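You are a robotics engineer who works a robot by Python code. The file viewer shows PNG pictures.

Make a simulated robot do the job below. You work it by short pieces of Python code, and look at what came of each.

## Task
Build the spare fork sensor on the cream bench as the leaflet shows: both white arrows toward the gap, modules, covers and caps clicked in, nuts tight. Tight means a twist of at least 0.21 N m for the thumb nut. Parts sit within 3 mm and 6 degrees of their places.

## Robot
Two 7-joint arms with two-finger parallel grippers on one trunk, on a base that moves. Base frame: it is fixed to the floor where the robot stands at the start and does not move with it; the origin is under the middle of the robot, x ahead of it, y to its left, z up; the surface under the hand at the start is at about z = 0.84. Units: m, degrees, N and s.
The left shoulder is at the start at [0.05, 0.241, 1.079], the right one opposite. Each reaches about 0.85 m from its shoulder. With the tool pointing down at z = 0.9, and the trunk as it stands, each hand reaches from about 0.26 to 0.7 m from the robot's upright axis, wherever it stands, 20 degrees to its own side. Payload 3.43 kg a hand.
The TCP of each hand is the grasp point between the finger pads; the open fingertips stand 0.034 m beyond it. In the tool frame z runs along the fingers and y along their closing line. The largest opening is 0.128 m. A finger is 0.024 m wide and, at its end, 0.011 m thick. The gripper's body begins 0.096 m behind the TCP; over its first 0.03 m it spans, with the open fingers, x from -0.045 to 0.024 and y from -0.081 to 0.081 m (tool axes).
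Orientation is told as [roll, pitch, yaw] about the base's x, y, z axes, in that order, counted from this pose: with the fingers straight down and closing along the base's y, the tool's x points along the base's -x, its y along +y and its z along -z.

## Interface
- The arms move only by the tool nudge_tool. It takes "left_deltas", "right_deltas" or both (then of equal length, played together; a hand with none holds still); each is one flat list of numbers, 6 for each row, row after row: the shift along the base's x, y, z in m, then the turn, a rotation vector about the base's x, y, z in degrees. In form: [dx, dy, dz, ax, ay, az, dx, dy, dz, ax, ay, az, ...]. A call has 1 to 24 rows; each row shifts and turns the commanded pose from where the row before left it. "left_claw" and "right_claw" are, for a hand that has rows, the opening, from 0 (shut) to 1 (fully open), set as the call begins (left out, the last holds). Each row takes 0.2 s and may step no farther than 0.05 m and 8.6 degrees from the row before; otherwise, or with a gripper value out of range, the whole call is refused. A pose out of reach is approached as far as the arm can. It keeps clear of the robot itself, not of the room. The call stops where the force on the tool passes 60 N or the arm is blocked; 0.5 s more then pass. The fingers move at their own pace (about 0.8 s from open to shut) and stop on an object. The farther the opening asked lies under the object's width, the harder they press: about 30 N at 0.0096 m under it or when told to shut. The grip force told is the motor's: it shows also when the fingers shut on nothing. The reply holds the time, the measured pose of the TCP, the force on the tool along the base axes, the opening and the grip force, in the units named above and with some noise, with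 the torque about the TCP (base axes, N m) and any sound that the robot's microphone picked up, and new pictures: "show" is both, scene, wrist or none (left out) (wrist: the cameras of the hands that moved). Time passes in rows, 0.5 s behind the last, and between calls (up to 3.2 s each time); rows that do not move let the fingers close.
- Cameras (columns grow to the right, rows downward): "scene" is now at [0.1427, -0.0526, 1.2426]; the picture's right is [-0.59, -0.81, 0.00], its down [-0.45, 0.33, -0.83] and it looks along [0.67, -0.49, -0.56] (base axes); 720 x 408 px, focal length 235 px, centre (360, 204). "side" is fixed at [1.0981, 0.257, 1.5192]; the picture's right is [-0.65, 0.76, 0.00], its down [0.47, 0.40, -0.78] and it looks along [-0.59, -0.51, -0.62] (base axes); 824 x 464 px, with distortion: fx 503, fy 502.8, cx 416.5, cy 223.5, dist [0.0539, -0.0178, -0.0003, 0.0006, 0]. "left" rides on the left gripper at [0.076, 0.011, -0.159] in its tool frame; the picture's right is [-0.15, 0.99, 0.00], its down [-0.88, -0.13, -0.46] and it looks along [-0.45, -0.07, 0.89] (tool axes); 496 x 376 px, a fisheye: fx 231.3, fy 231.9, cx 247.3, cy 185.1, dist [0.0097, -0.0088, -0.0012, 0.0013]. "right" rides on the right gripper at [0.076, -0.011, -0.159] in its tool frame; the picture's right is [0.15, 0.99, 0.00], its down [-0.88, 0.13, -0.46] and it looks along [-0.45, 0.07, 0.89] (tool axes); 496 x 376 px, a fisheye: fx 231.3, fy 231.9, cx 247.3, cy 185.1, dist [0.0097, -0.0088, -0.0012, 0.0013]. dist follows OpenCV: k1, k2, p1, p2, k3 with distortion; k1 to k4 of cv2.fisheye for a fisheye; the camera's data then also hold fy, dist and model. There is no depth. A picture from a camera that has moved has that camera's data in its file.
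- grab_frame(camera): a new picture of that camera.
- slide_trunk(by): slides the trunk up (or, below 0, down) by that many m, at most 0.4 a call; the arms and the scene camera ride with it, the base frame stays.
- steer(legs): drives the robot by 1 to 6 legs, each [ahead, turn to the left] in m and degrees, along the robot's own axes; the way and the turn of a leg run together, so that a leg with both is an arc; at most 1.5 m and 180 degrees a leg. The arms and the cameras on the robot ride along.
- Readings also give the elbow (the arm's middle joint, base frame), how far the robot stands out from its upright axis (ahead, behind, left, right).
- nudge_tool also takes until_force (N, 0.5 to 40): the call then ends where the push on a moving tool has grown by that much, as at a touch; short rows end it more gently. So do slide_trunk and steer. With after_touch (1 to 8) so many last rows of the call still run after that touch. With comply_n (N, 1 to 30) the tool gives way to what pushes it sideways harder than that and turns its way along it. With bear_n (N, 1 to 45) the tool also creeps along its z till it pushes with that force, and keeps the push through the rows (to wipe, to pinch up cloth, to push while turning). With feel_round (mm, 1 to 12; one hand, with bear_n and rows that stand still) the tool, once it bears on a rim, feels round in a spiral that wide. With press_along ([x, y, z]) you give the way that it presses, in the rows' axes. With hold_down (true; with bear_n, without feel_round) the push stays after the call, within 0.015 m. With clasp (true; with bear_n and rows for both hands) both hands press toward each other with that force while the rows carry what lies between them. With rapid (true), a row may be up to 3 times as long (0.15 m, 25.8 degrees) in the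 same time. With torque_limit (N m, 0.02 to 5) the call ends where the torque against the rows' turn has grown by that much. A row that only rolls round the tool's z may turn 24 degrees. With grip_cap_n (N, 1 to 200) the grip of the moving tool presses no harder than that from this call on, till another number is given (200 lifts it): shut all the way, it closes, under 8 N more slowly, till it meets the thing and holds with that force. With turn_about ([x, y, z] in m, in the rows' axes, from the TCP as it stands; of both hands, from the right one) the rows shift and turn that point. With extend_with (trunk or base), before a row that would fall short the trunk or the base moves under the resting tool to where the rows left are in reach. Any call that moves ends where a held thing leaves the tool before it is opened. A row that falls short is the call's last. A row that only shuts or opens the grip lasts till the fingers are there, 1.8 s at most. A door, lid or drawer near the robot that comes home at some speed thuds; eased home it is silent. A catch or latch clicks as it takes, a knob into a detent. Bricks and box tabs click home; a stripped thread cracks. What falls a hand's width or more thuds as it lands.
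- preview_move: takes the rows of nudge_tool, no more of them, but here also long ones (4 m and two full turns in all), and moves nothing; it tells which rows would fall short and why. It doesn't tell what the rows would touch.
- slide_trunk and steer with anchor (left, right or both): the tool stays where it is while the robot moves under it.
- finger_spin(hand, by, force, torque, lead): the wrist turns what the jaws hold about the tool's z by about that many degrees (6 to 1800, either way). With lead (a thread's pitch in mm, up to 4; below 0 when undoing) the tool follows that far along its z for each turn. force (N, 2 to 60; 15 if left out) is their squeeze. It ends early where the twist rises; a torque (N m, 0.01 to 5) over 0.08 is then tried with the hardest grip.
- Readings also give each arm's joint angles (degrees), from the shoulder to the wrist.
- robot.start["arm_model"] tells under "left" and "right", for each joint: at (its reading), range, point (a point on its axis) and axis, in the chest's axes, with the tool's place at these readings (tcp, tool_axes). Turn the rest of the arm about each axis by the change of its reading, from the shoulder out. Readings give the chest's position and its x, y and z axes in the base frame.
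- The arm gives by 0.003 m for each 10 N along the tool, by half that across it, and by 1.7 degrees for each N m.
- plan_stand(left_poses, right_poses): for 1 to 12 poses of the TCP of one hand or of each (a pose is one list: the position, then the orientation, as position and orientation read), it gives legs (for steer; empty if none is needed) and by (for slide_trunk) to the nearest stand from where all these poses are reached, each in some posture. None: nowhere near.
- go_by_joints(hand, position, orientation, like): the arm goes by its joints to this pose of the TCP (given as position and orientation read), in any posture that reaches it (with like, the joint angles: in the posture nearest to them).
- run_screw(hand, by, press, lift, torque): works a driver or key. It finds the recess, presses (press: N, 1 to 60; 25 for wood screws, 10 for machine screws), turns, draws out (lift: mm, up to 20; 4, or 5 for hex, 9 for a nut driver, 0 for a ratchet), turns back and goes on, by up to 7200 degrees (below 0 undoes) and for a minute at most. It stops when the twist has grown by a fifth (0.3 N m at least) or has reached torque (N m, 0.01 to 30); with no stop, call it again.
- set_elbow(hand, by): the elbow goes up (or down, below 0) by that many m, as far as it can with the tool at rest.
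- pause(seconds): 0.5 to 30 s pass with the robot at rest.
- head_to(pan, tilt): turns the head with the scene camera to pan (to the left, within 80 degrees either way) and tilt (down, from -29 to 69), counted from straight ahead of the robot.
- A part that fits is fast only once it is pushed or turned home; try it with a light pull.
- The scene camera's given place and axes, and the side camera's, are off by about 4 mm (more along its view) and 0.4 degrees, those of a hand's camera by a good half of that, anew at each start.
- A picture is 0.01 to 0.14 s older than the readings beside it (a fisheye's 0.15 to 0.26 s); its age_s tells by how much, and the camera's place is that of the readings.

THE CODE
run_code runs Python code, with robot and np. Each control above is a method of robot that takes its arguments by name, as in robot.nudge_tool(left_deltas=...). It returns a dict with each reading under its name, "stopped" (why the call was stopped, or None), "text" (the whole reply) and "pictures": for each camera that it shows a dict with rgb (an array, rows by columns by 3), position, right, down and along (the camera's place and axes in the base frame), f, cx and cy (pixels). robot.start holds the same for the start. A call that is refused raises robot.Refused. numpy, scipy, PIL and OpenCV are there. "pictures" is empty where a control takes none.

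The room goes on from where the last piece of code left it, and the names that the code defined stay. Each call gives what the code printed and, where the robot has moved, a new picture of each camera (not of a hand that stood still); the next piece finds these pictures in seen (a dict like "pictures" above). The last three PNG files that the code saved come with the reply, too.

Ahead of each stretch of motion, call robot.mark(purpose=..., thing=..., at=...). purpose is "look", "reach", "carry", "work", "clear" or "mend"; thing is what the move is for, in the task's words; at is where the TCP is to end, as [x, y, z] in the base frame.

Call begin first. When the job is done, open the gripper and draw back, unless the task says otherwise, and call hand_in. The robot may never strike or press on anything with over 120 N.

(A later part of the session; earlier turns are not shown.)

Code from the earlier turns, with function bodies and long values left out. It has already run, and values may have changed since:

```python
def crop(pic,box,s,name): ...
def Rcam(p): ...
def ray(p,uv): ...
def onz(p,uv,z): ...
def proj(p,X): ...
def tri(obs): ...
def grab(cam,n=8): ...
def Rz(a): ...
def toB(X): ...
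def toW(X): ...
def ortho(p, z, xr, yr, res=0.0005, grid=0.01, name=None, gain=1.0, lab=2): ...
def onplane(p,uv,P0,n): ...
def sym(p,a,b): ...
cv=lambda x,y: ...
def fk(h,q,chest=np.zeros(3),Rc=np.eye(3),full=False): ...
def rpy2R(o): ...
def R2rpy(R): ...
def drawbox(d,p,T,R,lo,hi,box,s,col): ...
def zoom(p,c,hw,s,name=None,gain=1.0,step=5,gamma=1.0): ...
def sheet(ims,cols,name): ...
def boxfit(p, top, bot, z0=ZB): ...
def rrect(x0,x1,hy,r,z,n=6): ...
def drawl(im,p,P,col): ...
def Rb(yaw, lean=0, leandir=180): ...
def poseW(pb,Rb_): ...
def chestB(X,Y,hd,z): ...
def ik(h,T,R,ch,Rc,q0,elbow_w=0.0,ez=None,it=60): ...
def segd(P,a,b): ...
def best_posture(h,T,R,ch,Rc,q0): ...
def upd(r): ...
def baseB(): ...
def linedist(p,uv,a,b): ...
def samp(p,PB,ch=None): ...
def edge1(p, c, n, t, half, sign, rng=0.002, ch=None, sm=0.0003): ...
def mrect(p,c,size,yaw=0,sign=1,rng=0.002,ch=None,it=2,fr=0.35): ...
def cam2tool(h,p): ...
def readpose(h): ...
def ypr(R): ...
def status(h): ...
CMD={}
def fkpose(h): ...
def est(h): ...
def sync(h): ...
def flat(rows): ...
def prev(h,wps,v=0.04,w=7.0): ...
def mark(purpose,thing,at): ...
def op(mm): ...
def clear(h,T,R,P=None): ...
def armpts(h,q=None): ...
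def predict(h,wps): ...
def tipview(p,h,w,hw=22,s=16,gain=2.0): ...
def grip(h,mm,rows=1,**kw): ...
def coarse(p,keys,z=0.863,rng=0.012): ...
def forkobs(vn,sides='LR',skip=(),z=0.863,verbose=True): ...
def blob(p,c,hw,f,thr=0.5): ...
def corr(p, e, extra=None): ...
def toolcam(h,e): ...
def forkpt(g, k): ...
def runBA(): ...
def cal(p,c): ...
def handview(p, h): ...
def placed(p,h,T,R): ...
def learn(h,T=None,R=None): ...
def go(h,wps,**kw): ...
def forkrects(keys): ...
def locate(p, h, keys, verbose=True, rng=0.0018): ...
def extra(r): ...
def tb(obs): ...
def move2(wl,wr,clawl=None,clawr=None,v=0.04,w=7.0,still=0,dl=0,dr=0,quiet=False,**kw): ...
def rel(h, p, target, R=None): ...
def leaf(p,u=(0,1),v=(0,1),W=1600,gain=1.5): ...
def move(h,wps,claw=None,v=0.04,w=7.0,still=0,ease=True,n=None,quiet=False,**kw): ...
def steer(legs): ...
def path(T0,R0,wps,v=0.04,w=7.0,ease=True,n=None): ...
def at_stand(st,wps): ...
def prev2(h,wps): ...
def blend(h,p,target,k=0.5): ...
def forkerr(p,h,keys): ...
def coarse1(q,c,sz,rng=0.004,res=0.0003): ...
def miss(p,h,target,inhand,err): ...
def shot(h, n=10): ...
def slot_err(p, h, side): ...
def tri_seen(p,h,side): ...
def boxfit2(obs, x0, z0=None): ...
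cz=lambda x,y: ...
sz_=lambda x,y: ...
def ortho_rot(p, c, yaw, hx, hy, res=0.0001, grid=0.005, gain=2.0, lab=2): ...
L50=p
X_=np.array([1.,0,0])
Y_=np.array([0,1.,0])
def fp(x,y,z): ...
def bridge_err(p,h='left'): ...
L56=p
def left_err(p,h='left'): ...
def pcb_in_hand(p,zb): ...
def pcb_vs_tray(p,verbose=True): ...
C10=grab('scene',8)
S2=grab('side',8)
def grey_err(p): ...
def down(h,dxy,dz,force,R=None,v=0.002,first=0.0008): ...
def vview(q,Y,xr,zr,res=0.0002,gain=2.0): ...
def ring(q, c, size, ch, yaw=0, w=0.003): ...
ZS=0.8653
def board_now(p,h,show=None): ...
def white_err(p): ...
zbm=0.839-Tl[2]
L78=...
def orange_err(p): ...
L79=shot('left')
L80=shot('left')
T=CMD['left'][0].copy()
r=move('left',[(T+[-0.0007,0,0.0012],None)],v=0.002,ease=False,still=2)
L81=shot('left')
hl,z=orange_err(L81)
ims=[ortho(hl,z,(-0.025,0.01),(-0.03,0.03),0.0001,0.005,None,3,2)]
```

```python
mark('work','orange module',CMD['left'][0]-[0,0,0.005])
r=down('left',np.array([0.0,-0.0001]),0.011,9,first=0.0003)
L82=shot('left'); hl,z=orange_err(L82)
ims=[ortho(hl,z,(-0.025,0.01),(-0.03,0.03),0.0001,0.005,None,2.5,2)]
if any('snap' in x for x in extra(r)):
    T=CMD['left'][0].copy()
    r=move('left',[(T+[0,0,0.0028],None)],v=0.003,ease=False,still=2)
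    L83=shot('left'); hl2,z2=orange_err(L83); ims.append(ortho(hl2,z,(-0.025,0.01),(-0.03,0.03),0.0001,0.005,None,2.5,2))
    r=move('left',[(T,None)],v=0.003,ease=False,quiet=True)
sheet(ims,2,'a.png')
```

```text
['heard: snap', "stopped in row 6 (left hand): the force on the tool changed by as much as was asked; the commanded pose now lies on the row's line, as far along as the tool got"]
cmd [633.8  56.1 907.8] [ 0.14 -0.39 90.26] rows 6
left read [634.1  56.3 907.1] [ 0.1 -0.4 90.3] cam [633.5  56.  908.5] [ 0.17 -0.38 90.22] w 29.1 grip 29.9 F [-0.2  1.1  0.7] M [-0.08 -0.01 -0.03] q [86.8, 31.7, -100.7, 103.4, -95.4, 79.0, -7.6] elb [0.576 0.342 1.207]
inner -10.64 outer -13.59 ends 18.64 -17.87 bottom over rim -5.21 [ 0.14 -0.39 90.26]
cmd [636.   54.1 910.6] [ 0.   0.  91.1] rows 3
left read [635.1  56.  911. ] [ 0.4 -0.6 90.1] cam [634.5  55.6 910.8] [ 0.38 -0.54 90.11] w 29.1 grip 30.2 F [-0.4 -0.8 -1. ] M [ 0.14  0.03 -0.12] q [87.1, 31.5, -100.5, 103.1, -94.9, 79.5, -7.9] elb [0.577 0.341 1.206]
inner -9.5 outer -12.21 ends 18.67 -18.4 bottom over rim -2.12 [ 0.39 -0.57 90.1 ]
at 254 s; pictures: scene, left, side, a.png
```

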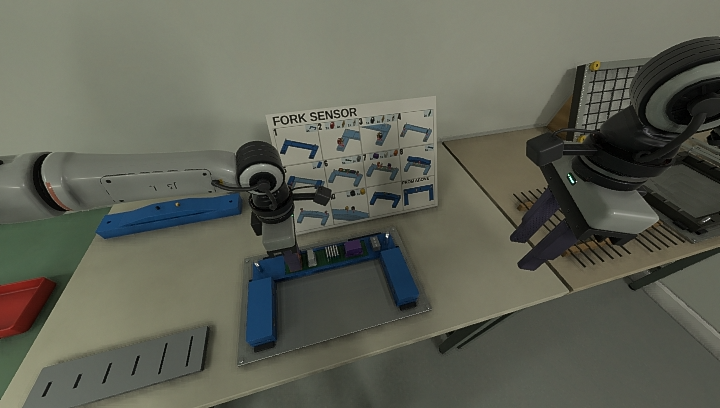

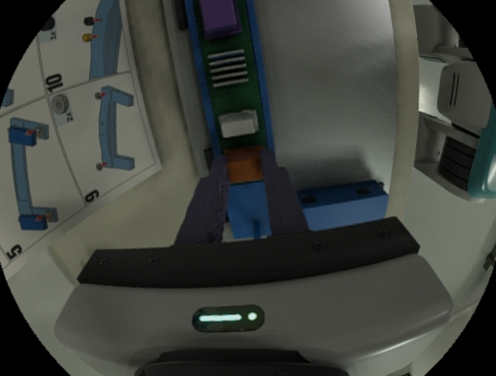

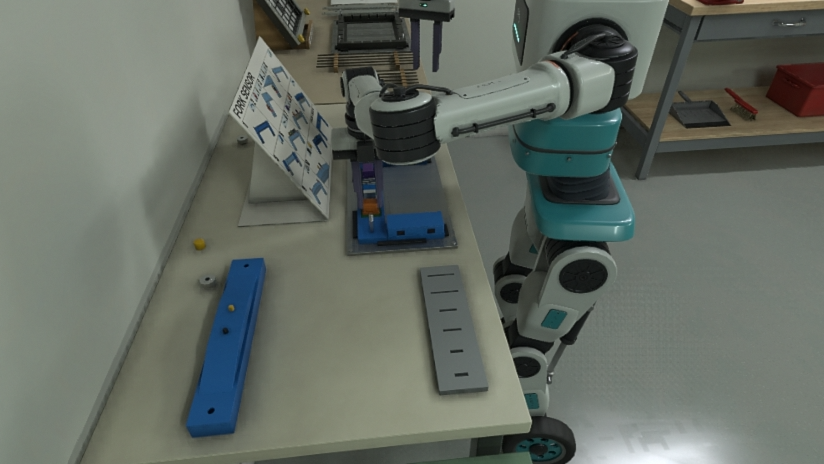

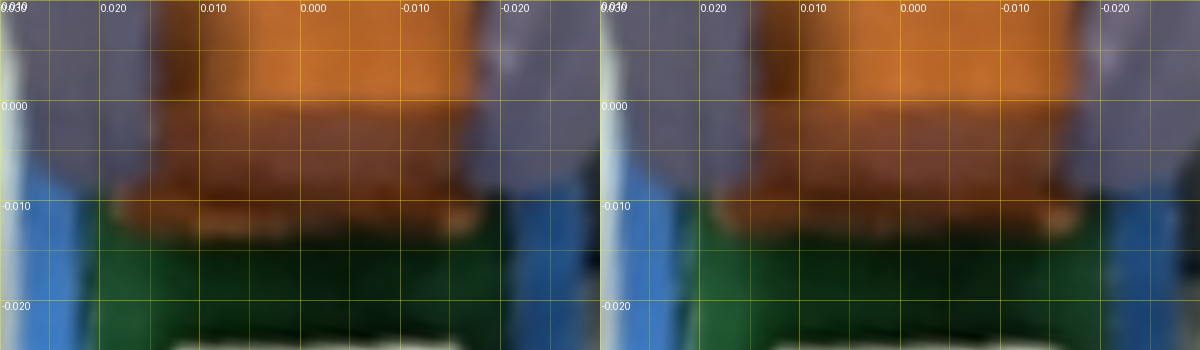

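```python
S5=grab('side',8); C12=grab('scene',8)
sheet([zoom(S5,(226,346),(55,100),6,gain=1.7),zoom(L50,(128,128),(55,125),5,gain=1.9)],2,'a.png')
sheet([zoom(C12,(172,212),(85,32),8,gain=2.0),zoom(L56,(335,92),(145,95),4,gain=1.9)],1,'b.png')
ims=[ortho(cal(p,h),0.866,(0.82,0.96),(0.17,0.57),0.0003,0.01,None,1.8,2) for p,h in((S5,'side'),(L56,'left'),(L50,'left'))]
sheet(ims,1,'c.png')
```

```text
at 254 s; pictures: a.png, b.png, c.png
```

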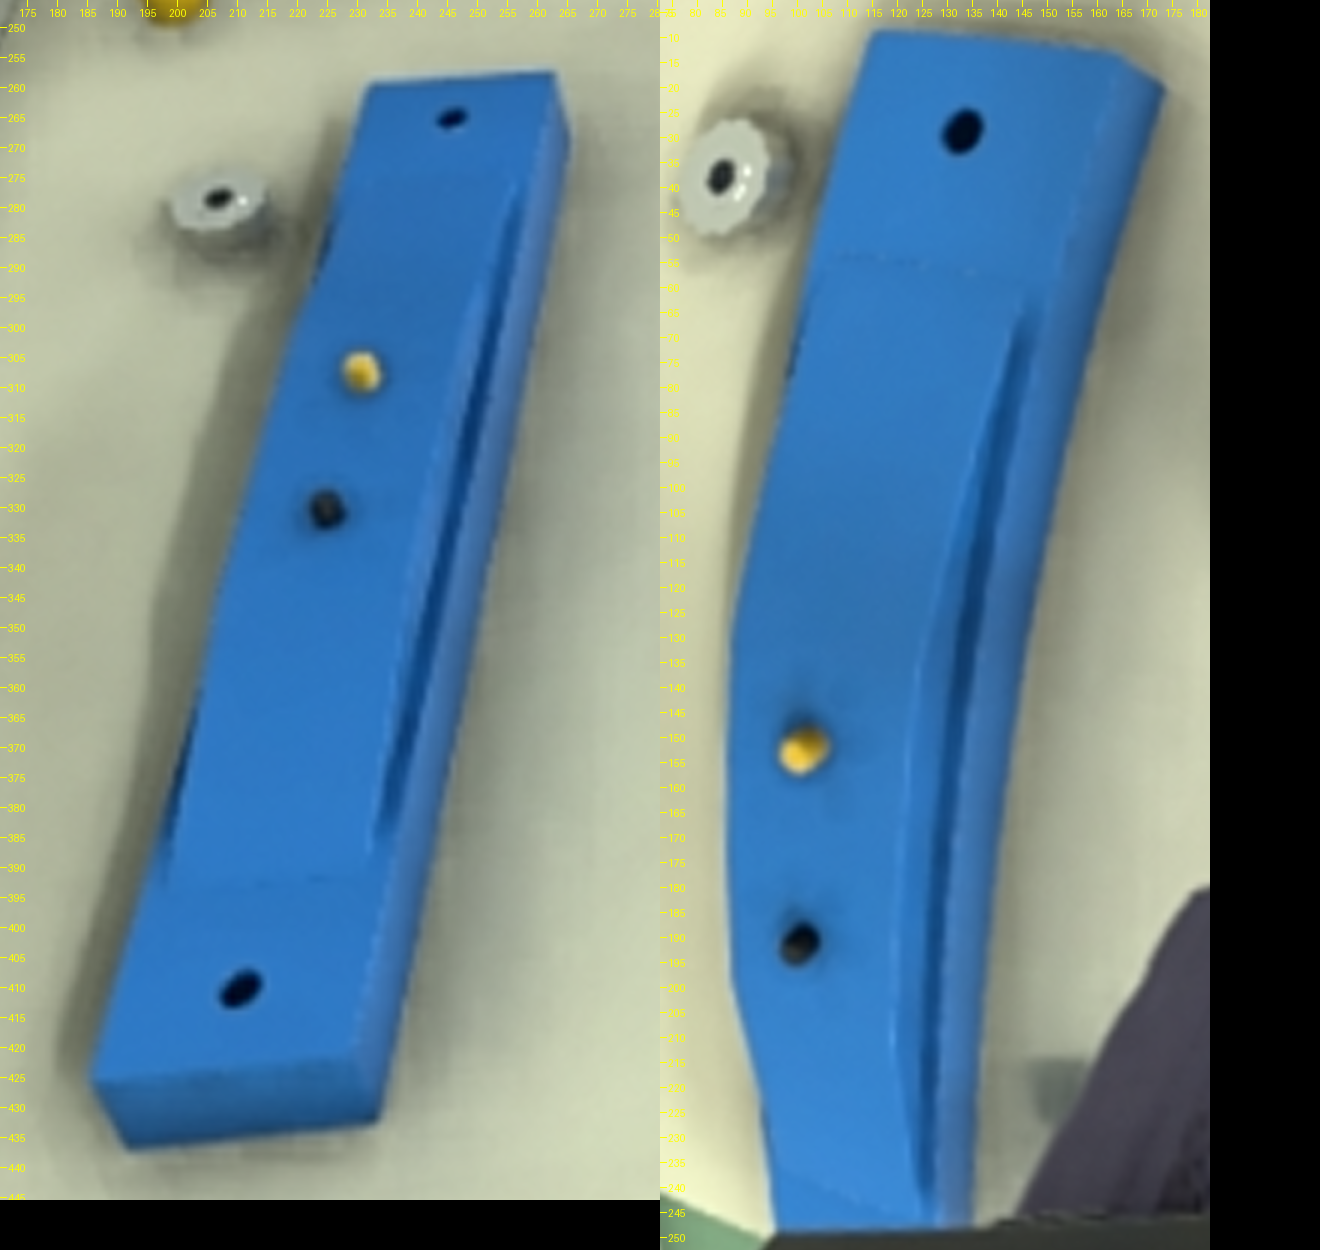

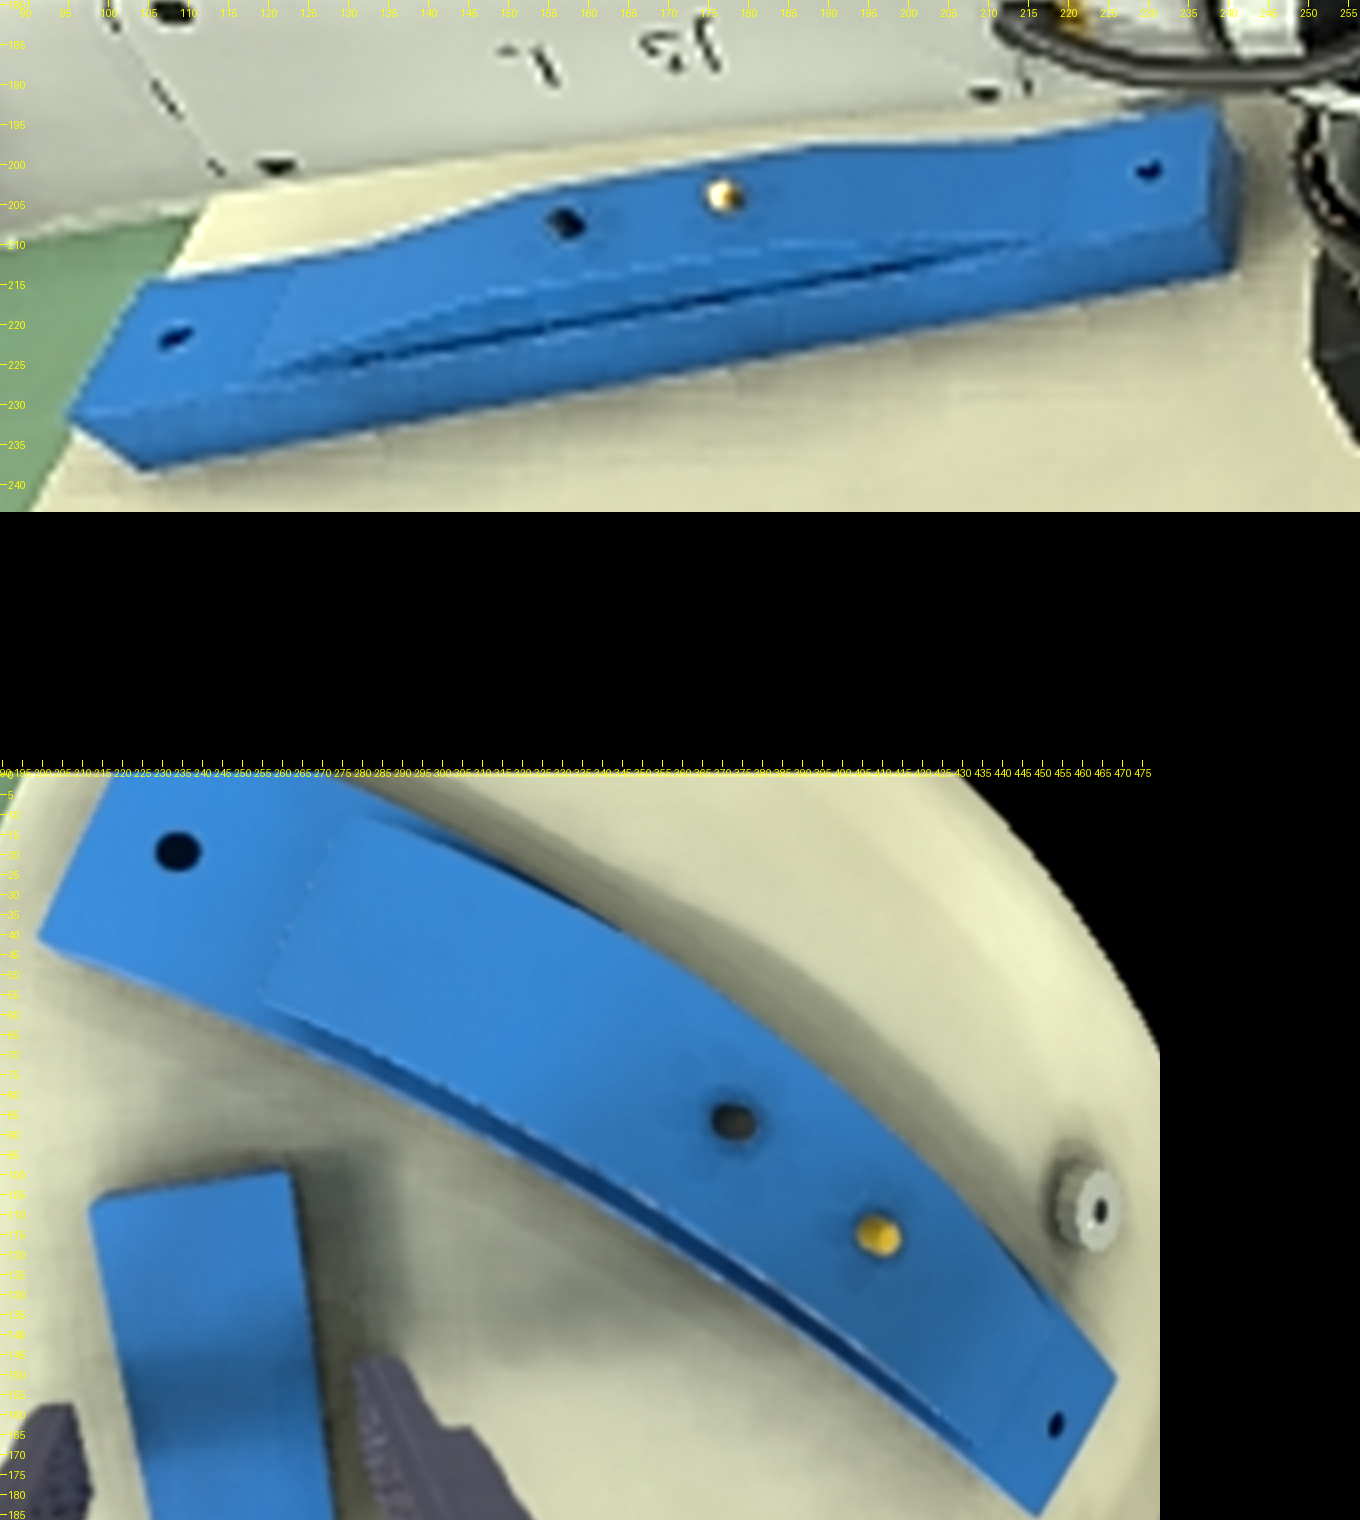

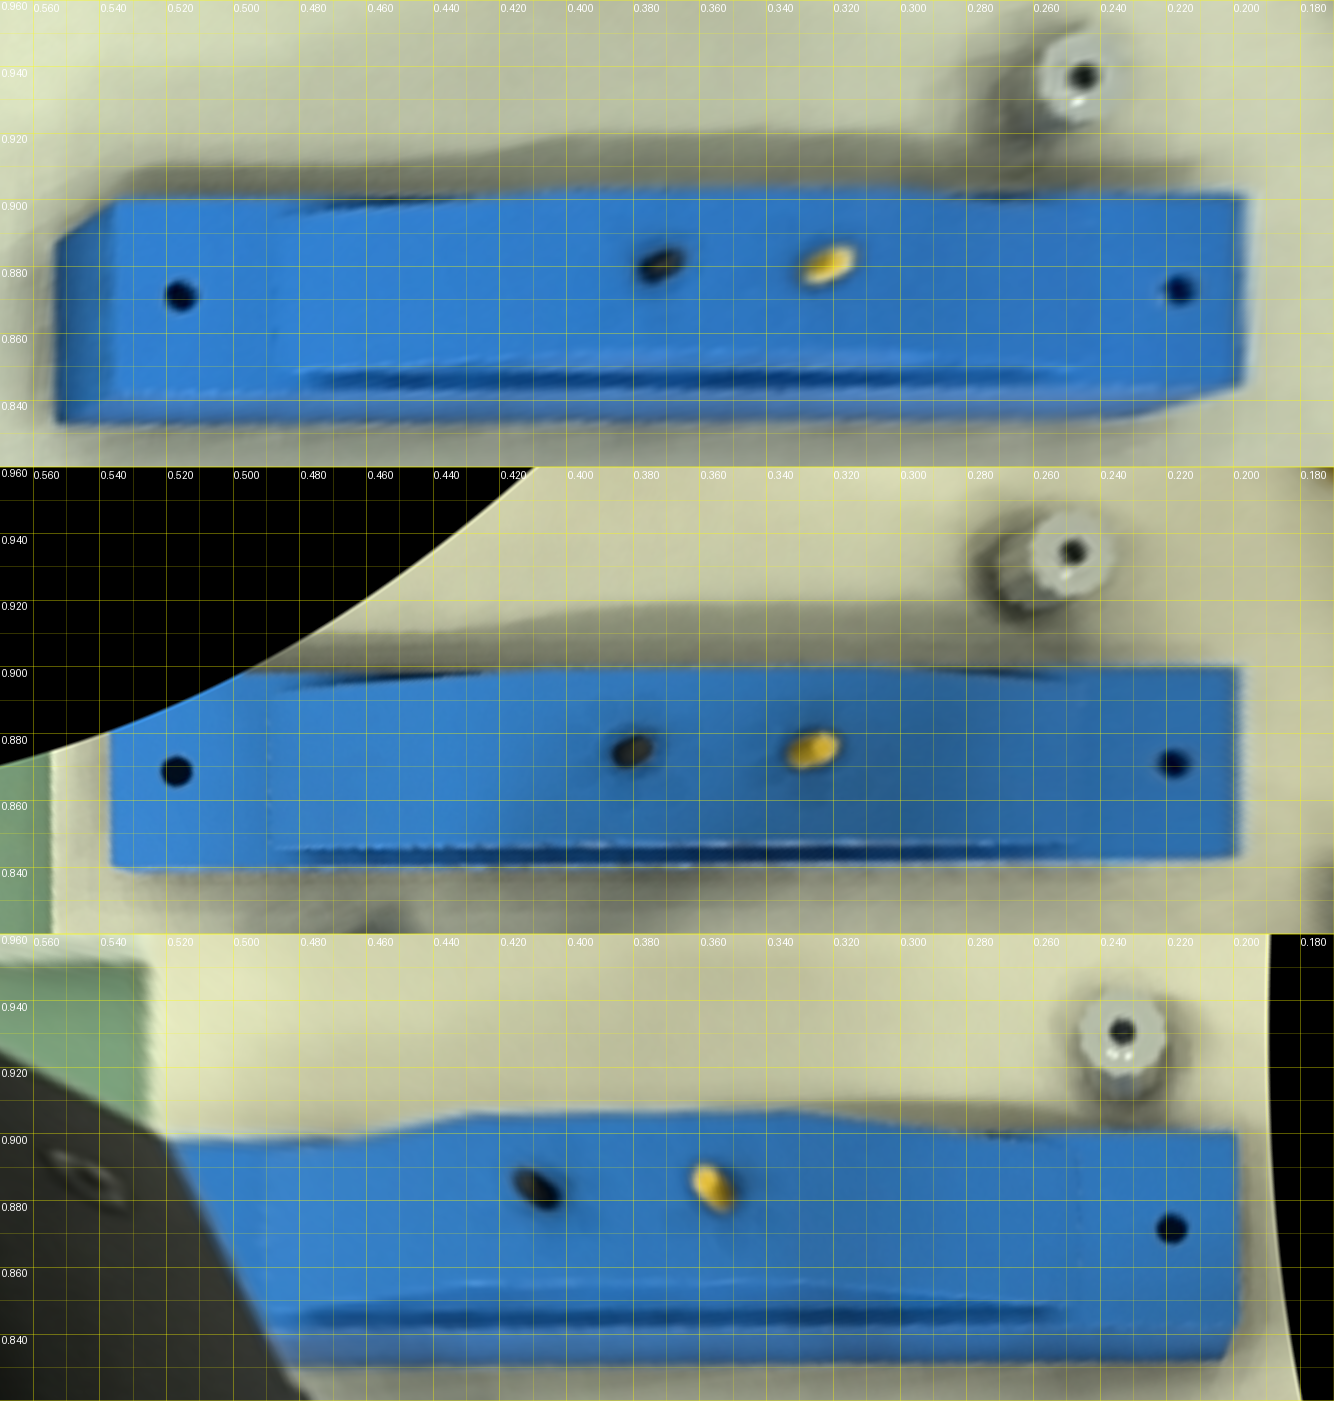

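```python
T=CMD['left'][0].copy()
wl=[([T[0],T[1],0.95],None),([0.66,0.13,0.975],Rb(125)),([0.74,0.28,0.975],Rb(200)),([0.81,0.355,0.965],Rb(270.4))]
rows,pq=path(*CMD['left'],wl,0.02,7)
print([min(v if np.isscalar(v) else v[0] for v in clear('left',a,b).values()) for a,b in pq])
prev('left',wl)
mark('clear','orange module',[T[0],T[1],0.95])
r=grip('left',38)
mark('reach','bridge cover',[0.870,0.367,0.882])
r=move('left',wl,v=0.04,w=8.4)
C13=grab('scene',8); S6=grab('side',8)
sheet([zoom(C13,(325,255),(75,28),9,gain=2.0),zoom(S6,(372,185),(40,50),6,gain=1.8)],1,'a.png')
print(baseB())
```

```text
[110, 121, 125, 124, 124, 130, 140, 151, 142, 138, 139, 141, 146, 157, 157, 161, 167, 175, 182, 185, 190, 197, 206, 217, 228, 239, 244, 249, 251]
every row is in reach
left read [634.9  55.1 907. ] [ 0.2 -0.2 90.7] cam [634.8  55.6 908.8] [ 0.29 -0.21 90.64] w 38.0 grip 0.1 F [-0.5 -1.  -0.2] M [0.   0.01 0.01] q [86.8, 31.6, -100.6, 103.1, -95.3, 79.0, -7.3] elb [0.576 0.341 1.203]
cmd [810. 355. 965.] [  0.    0.  -89.6] rows 24
left read [807.7 357.1 965.5] [ -0.1  -0.5 -90. ] cam [808.5 356.9 965.8] [ -0.02  -0.57 -89.97] w 38.0 grip 0.1 F [-0.2 -0.1  0.4] M [-0.01  0.01  0.01] q [92.1, 52.9, -98.3, 63.6, -85.4, 84.5, 110.1] elb [0.525 0.441 1.228]
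[ 0.1951  0.0174 -9.7   ]
at 260 s; pictures: scene, left, side, a.png
```

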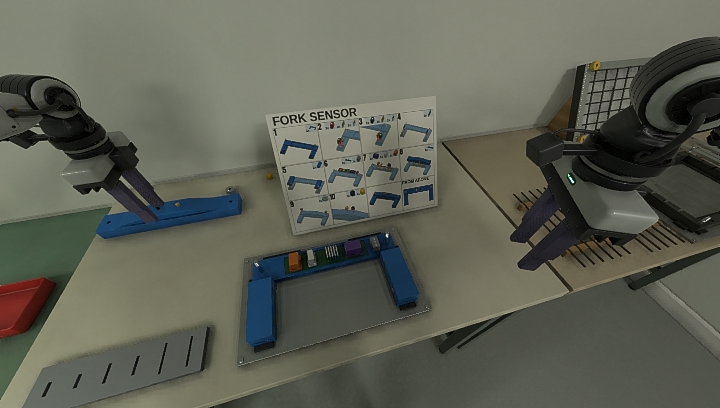

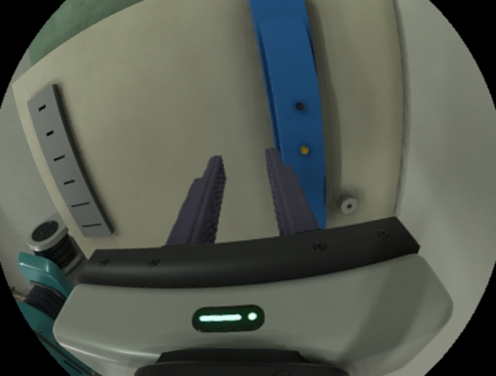

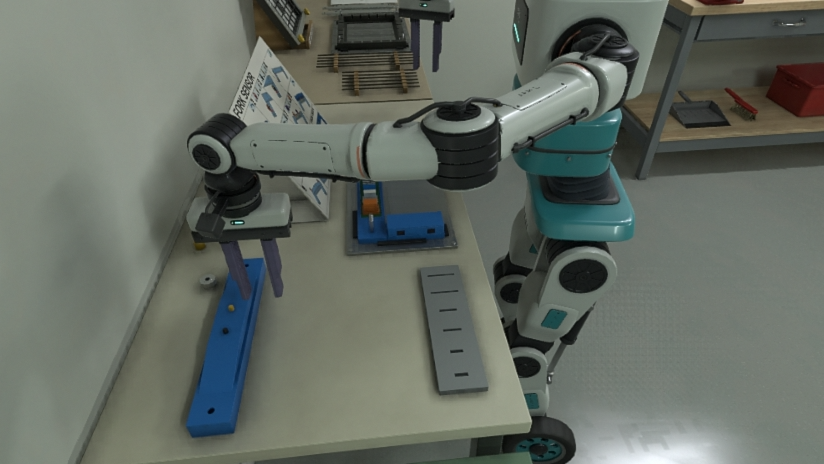

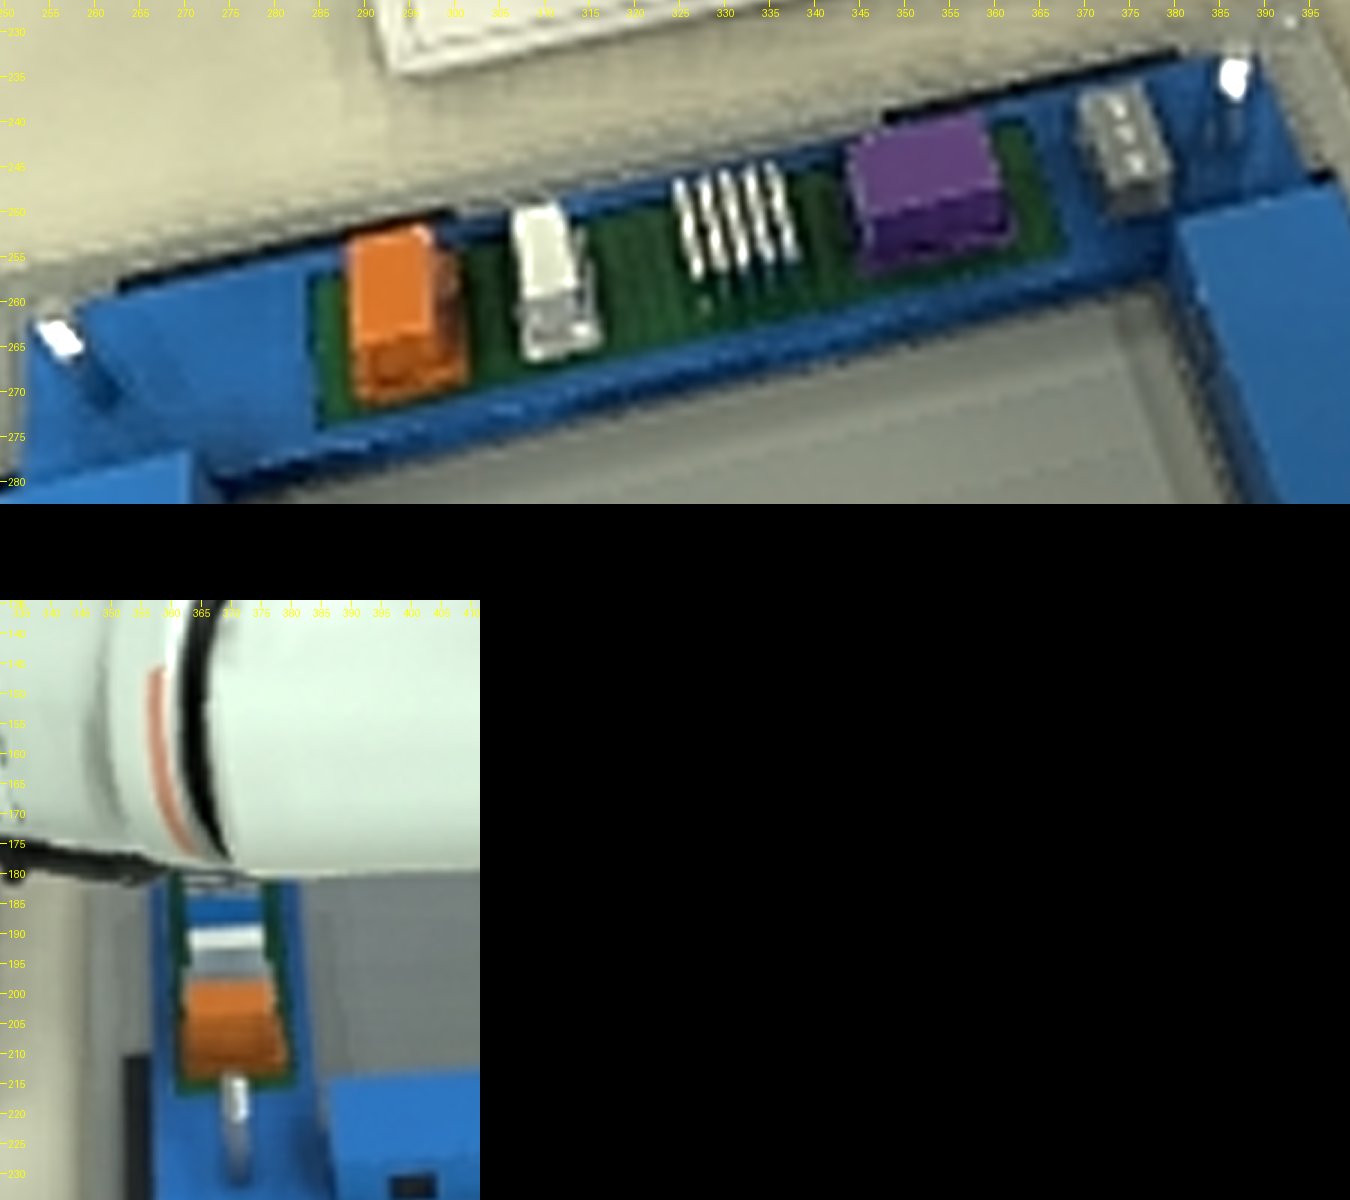

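```python
sheet([zoom(x,(372,212),(18,14),16,gain=2.2) for x in(S2,S6)]+[ortho(cal(x,'scene'),0.8575,(0.60,0.67),(0.03,0.11),0.00015,0.005,None,2.2,2) for x in(C10,C13)]+[ortho(cal(x,'scene'),0.8575,(0.60,0.67),(-0.15,-0.07),0.00015,0.005,None,2.2,2) for x in(C10,C13)],2,'a.png')
```

```text
at 260 s; pictures: a.png
```

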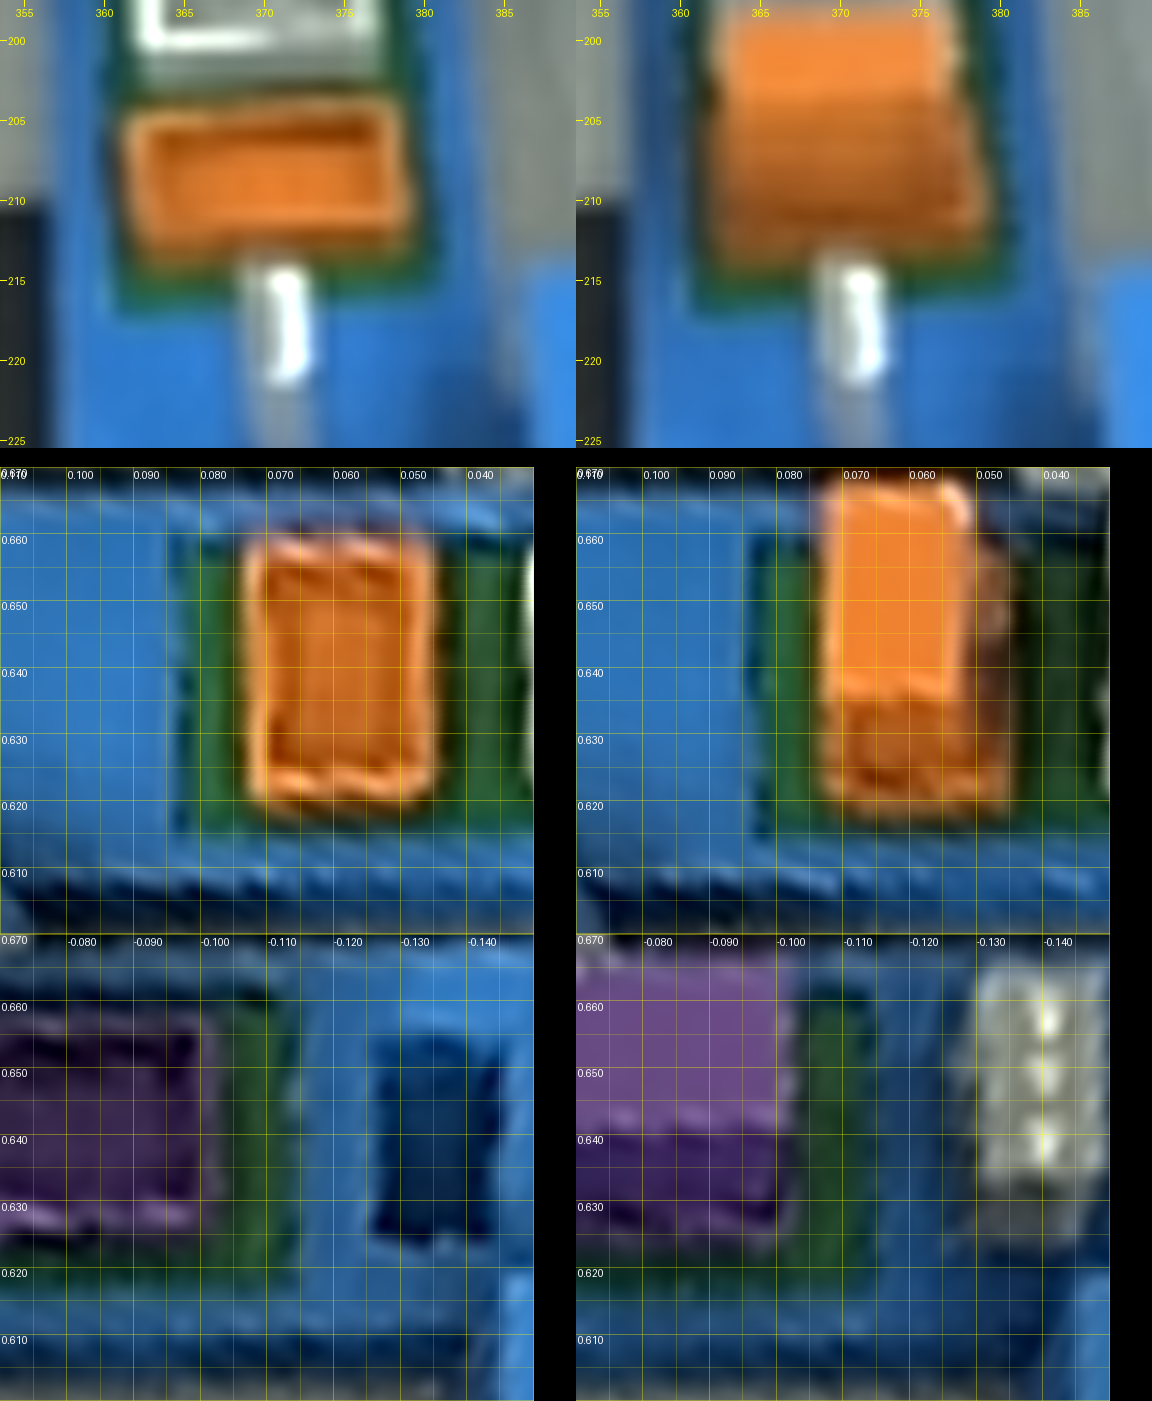

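```python
mark('reach','bridge cover',[0.870,0.367,0.882])
r=upd(robot.steer(legs=[[0.050,-19.3]],anchor='left')); print(r['stopped'],extra(r),baseB())
for h in('left','right'): sync(h); status(h)
r=upd(robot.head_to(pan=26,tilt=50))
print(CMD['left'][0],ypr(CMD['left'][1]))
wl=[([0.862,0.366,0.955],Rb(270.4)),([0.870,0.367,0.935],None),([0.870,0.367,0.882],None),([0.87,0.367,0.92],None),([0.82,0.35,0.965],Rb(245)),([0.66,0.25,0.968],Rb(100)),([0.636,0.1,0.968],Rb(90.6)),([0.636,-0.016,0.96],None),([0.636,-0.016,0.903],None)]
prev2('left',[([0.870,0.367,0.882],Rb(270.4)),([0.87,0.367,0.92],None),([0.82,0.35,0.965],Rb(245)),([0.74,0.3,0.965],Rb(170)),([0.66,0.25,0.968],Rb(100)),([0.636,-0.016,0.96],Rb(90.6)),([0.636,-0.016,0.903],None)])
predict('left',[([0.870,0.367,0.882],Rb(270.4)),([0.74,0.3,0.965],Rb(170)),([0.66,0.25,0.968],Rb(100)),([0.636,-0.016,0.903],Rb(90.6)),([0.938,0.236,0.878],Rb(90)),([0.635,0.133,0.925],Rb(90)),([0.984,0.12,0.878],Rb(0))])
```

```text
None [] [  0.241    0.0001 -29.1   ]
left read [810.1 354.2 964.3] [  0.3  -0.3 -90.4] cam [808.8 354.6 964.7] [  0.24  -0.32 -90.36] w 38.0 grip 0.1 F [-0.1 -0.8  0. ] M [-0.02  0.02  0.  ] q [91.0, 98.3, -95.0, 94.7, -90.3, 85.6, 115.4] elb [0.532 0.467 1.222]
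right read [ 385.1 -426.7 1050.8] [   0.1    0.1 -134.6] cam [ 386.5 -424.7 1050.1] [  -0.01    0.13 -134.7 ] w 41.0 grip 0.1 F [-0.5  0.2  0.3] M [-0.01  0.01  0.  ] q [111.2, 74.0, -99.8, 129.1, -78.8, 94.4, -19.6] elb [ 0.108 -0.537  1.257]
[0.8095 0.3544 0.9645] [  0.27  -0.31 -90.38]
every row is in reach
[0.87  0.367 0.882] [  82.   85. -101.   73.  -85.   71.  107.] 0.0 [0.592 0.431 1.212] {'body': (283, 101), 'motor': (262, 148), 'cam': 372, 'wrist': 307, 'forearm': 307}
[0.74  0.3   0.965] [ 90. 104. -94. 116. -92.  86.  31.] 0.0 [0.5   0.48  1.222] {'body': (192, 263), 'motor': (243, 295), 'cam': 206, 'wrist': 274, 'forearm': 294}
[0.66  0.25  0.968] [ 89. 109. -93. 136. -93.  86. -24.] 0.0 [0.476 0.487 1.224] {'body': (209, 308), 'motor': (247, 358), 'cam': 212, 'wrist': 278, 'forearm': 307}
[ 0.636 -0.016  0.903] [  83.   49.  -99.  124. -102.   81.   16.] 0.0 [0.697 0.274 1.192] {'body': (101, 335), 'motor': (141, 382), 'cam': 186, 'wrist': 191, 'forearm': 221}
[0.938 0.236 0.878] [ 79.  63. -95.  59. -87.  75. -65.] 0.0 [0.667 0.342 1.191] {'body': (154, 33), 'motor': (190, 80), 'cam': 93, 'wrist': 185, 'forearm': 185}
[0.635 0.133 0.925] [  79.   84.  -94.  140. -102.   81.   -4.] 0.0 [0.597 0.427 1.211] {'body': (123, 336), 'motor': (170, 383), 'cam': 199, 'wrist': 215, 'forearm': 252}
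[0.984 0.12  0.878] [  78.   38.  -87.   33.  -91.   79. -157.] 0.0 [0.705 0.218 1.17 ] {'body': (102, 30), 'motor': (135, 9), 'cam': 67, 'wrist': 119, 'forearm': 94}
at 265 s; pictures: scene, right, side
```

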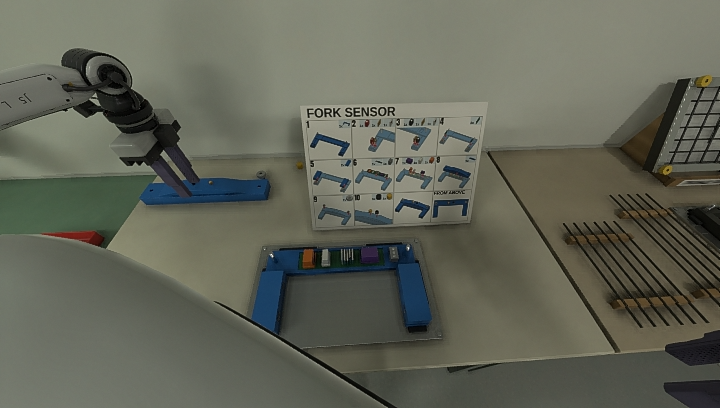

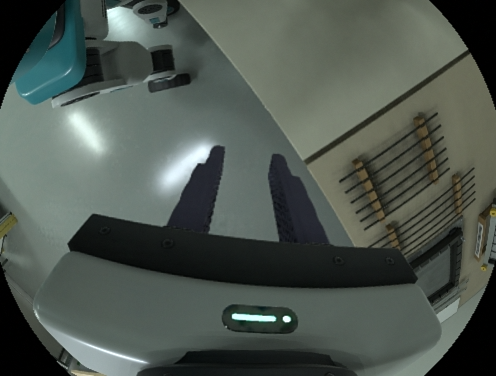

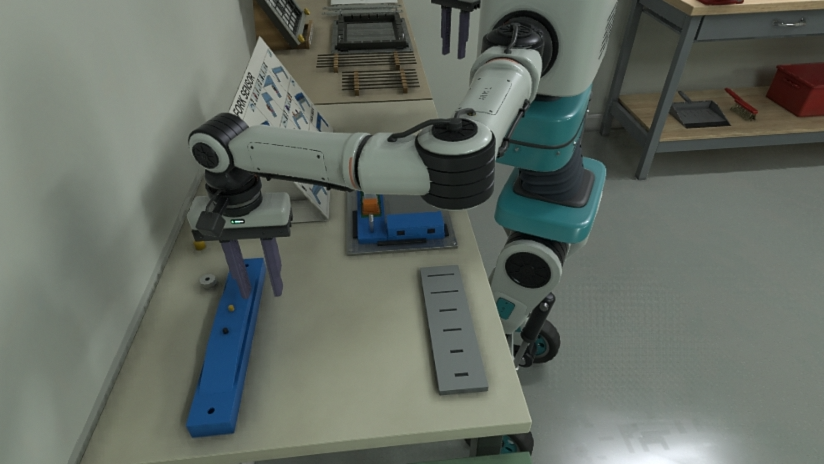

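```python
mark('reach','bridge cover',[0.870,0.392,0.882])
r=move('left',[([0.862,0.387,0.955],Rb(270.6)),([0.870,0.392,0.935],None)],claw=op(76),v=0.03,still=2)
L84=shot('left'); q=cal(L84,'left')
def blob(q,c,r,ch=None,dark=True,res=0.0001):
    # centroid of a dark or bright round spot on the plane through c
    s=np.arange(-r*1.9,r*1.9,res); XX,YY=np.meshgrid(s,s,indexing='ij'); c=np.array(c,float)
    for it in range(4):
        G=samp(q,c+np.stack([XX,YY,0*XX],-1),ch); rr=np.hypot(XX,YY)
        bg=np.median(G[(rr>r*1.45)&(rr<r*1.85)]); fg=np.percentile(G[rr<r*1.5],8 if dark else 92)
        w=np.clip(((G-bg)/(fg-bg)-0.3)/0.4,0,1)*(rr<r*1.6)
        c=c+[np.sum(w*XX)/w.sum(),np.sum(w*YY)/w.sum(),0]
    return c,2*np.sqrt(w.sum()*res*res/np.pi)
print(blob(q,[0.869,0.5165,0.866],0.0045,[0,.3,.7]),cam2tool('left',L84)[0])
for y in(0.53,0.50,0.46,0.43,0.33):
    print(y,[round(v*1e3,2) for v in(0.899+edge1(q,np.array([0.899,y,0.866]),X_,Y_,0.005,1,0.004,[1,0,-.3])[0],0.841-edge1(q,np.array([0.841,y,0.866]),-X_,Y_,0.005,1,0.004,[1,0,-.3])[0])])
ortho(q,0.866,(0.82,0.92),(0.30,0.56),0.0002,0.005,'a.png',1.8,2)
```

```text
cmd [870. 392. 935.] [  0.    0.  -89.4] rows 6
left read [871.4 392.  933.2] [  0.1   0.  -89.4] cam [870.5 393.2 933.8] [  0.06  -0.15 -89.55] w 75.9 grip 0.0 F [ 0.1 -0.4  0.6] M [ 0.01 -0.    0.02] q [86.5, 88.1, -96.7, 72.4, -87.0, 80.3, 103.8] elb [0.575 0.441 1.219]
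(array([0.8687, 0.5182, 0.866 ]), np.float64(0.00918564571060361)) [0.871  0.3926 0.9335]
0.53 [np.float64(897.86), np.float64(839.83)]
0.5 [np.float64(898.79), np.float64(840.08)]
0.46 [np.float64(898.14), np.float64(840.4)]
0.43 [np.float64(898.33), np.float64(840.56)]
0.33 [np.float64(898.7), np.float64(841.12)]
at 267 s; pictures: scene, left, side, a.png
```

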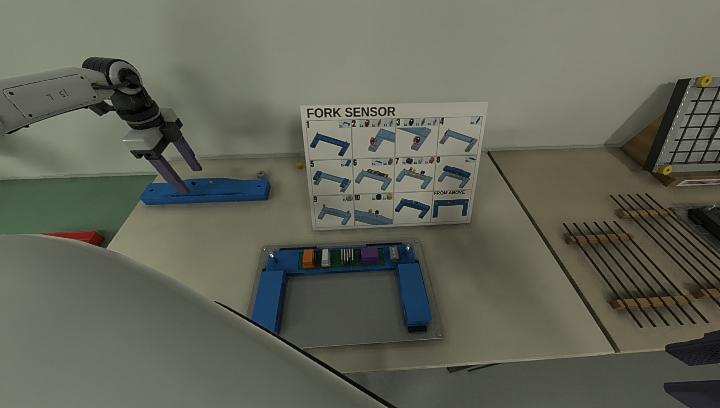

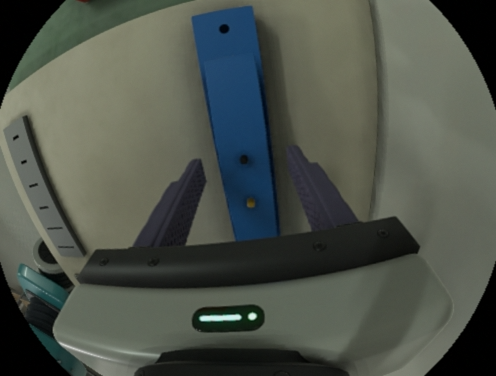

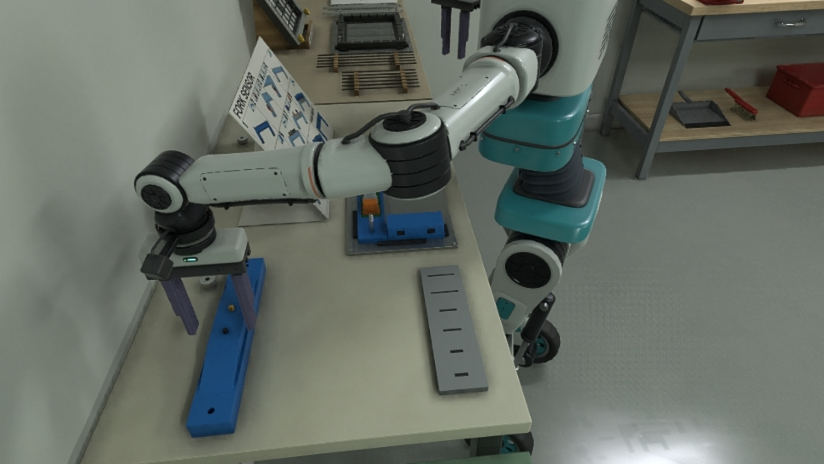

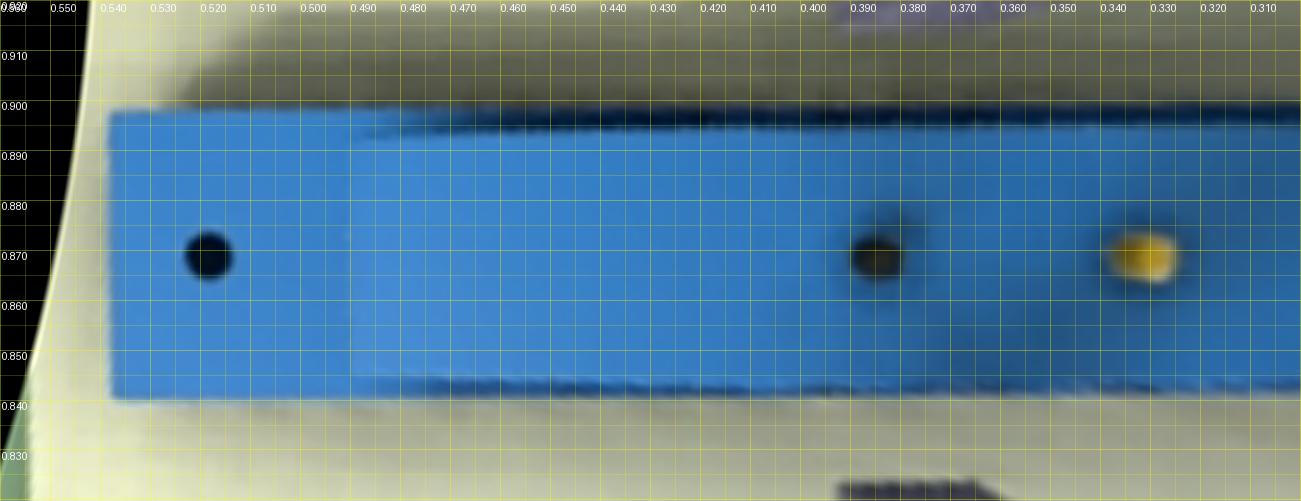

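```python
r=move('left',[([0.869,0.3935,0.91],Rb(270.4)),([0.869,0.3935,0.882],None)],v=0.022,claw=op(72),quiet=True)
r=grip('left',42,rows=3)
L85=shot('left'); Tl,Rl=est('left'); print(Tl,ypr(Rl)); hl=handview(L85,'left'); zd=0.866-Tl[2]
def cover_in_hand(p,zd,ch=[1,0,-.3]):
    hl=handview(p,'left'); hc,dia=blob(hl,[-0.1245,0,zd],0.0045,[0,.3,.7]); print('hole',(hc*1e3).round(2),round(dia*1e3,2))
    xs=np.array([-0.125,-0.105,-0.08,-0.055,-0.035,0.04,0.055]); out=[]
    for x in xs:
        a=0.029+edge1(hl,np.array([x,0.029,zd]),Y_,X_,0.005,1,0.002,ch)[0]; b=-0.029-edge1(hl,np.array([x,-0.029,zd]),-Y_,X_,0.005,1,0.002,ch)[0]; out.append((a,b))
    out=np.array(out); print('left',(out[:,0]*1e3).round(2),'\nright',(out[:,1]*1e3).round(2),'\nmid',(out.mean(1)*1e3).round(2))
    return hc
hc=cover_in_hand(L85,zd)
ortho(hl,zd,(-0.14,0.08),(-0.05,0.05),0.0002,0.005,'a.png',1.8,2)
```

```text
left read [868.6 394.3 880.9] [  0.2   0.  -89.4] cam [868.3 395.  882.1] [  0.07  -0.08 -89.43] w 57.9 grip 30.0 F [-0.4 -0.4  0.8] M [-0.04 -0.04  0.02] q [80.1, 86.0, -100.0, 69.9, -83.5, 71.1, 102.6] elb [0.585 0.431 1.211]
[0.8684 0.3946 0.8815] [  0.13  -0.04 -89.42]
hole [-123.35   -0.37  -15.49] 9.37
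left [29.21 29.5  29.09 28.79 28.74 28.75 28.69] 
right [-29.26 -29.31 -29.27 -29.28 -29.34 -29.37 -29.47] 
mid [-0.03  0.1  -0.09 -0.24 -0.3  -0.31 -0.39]
at 269 s; pictures: scene, left, side, a.png
```

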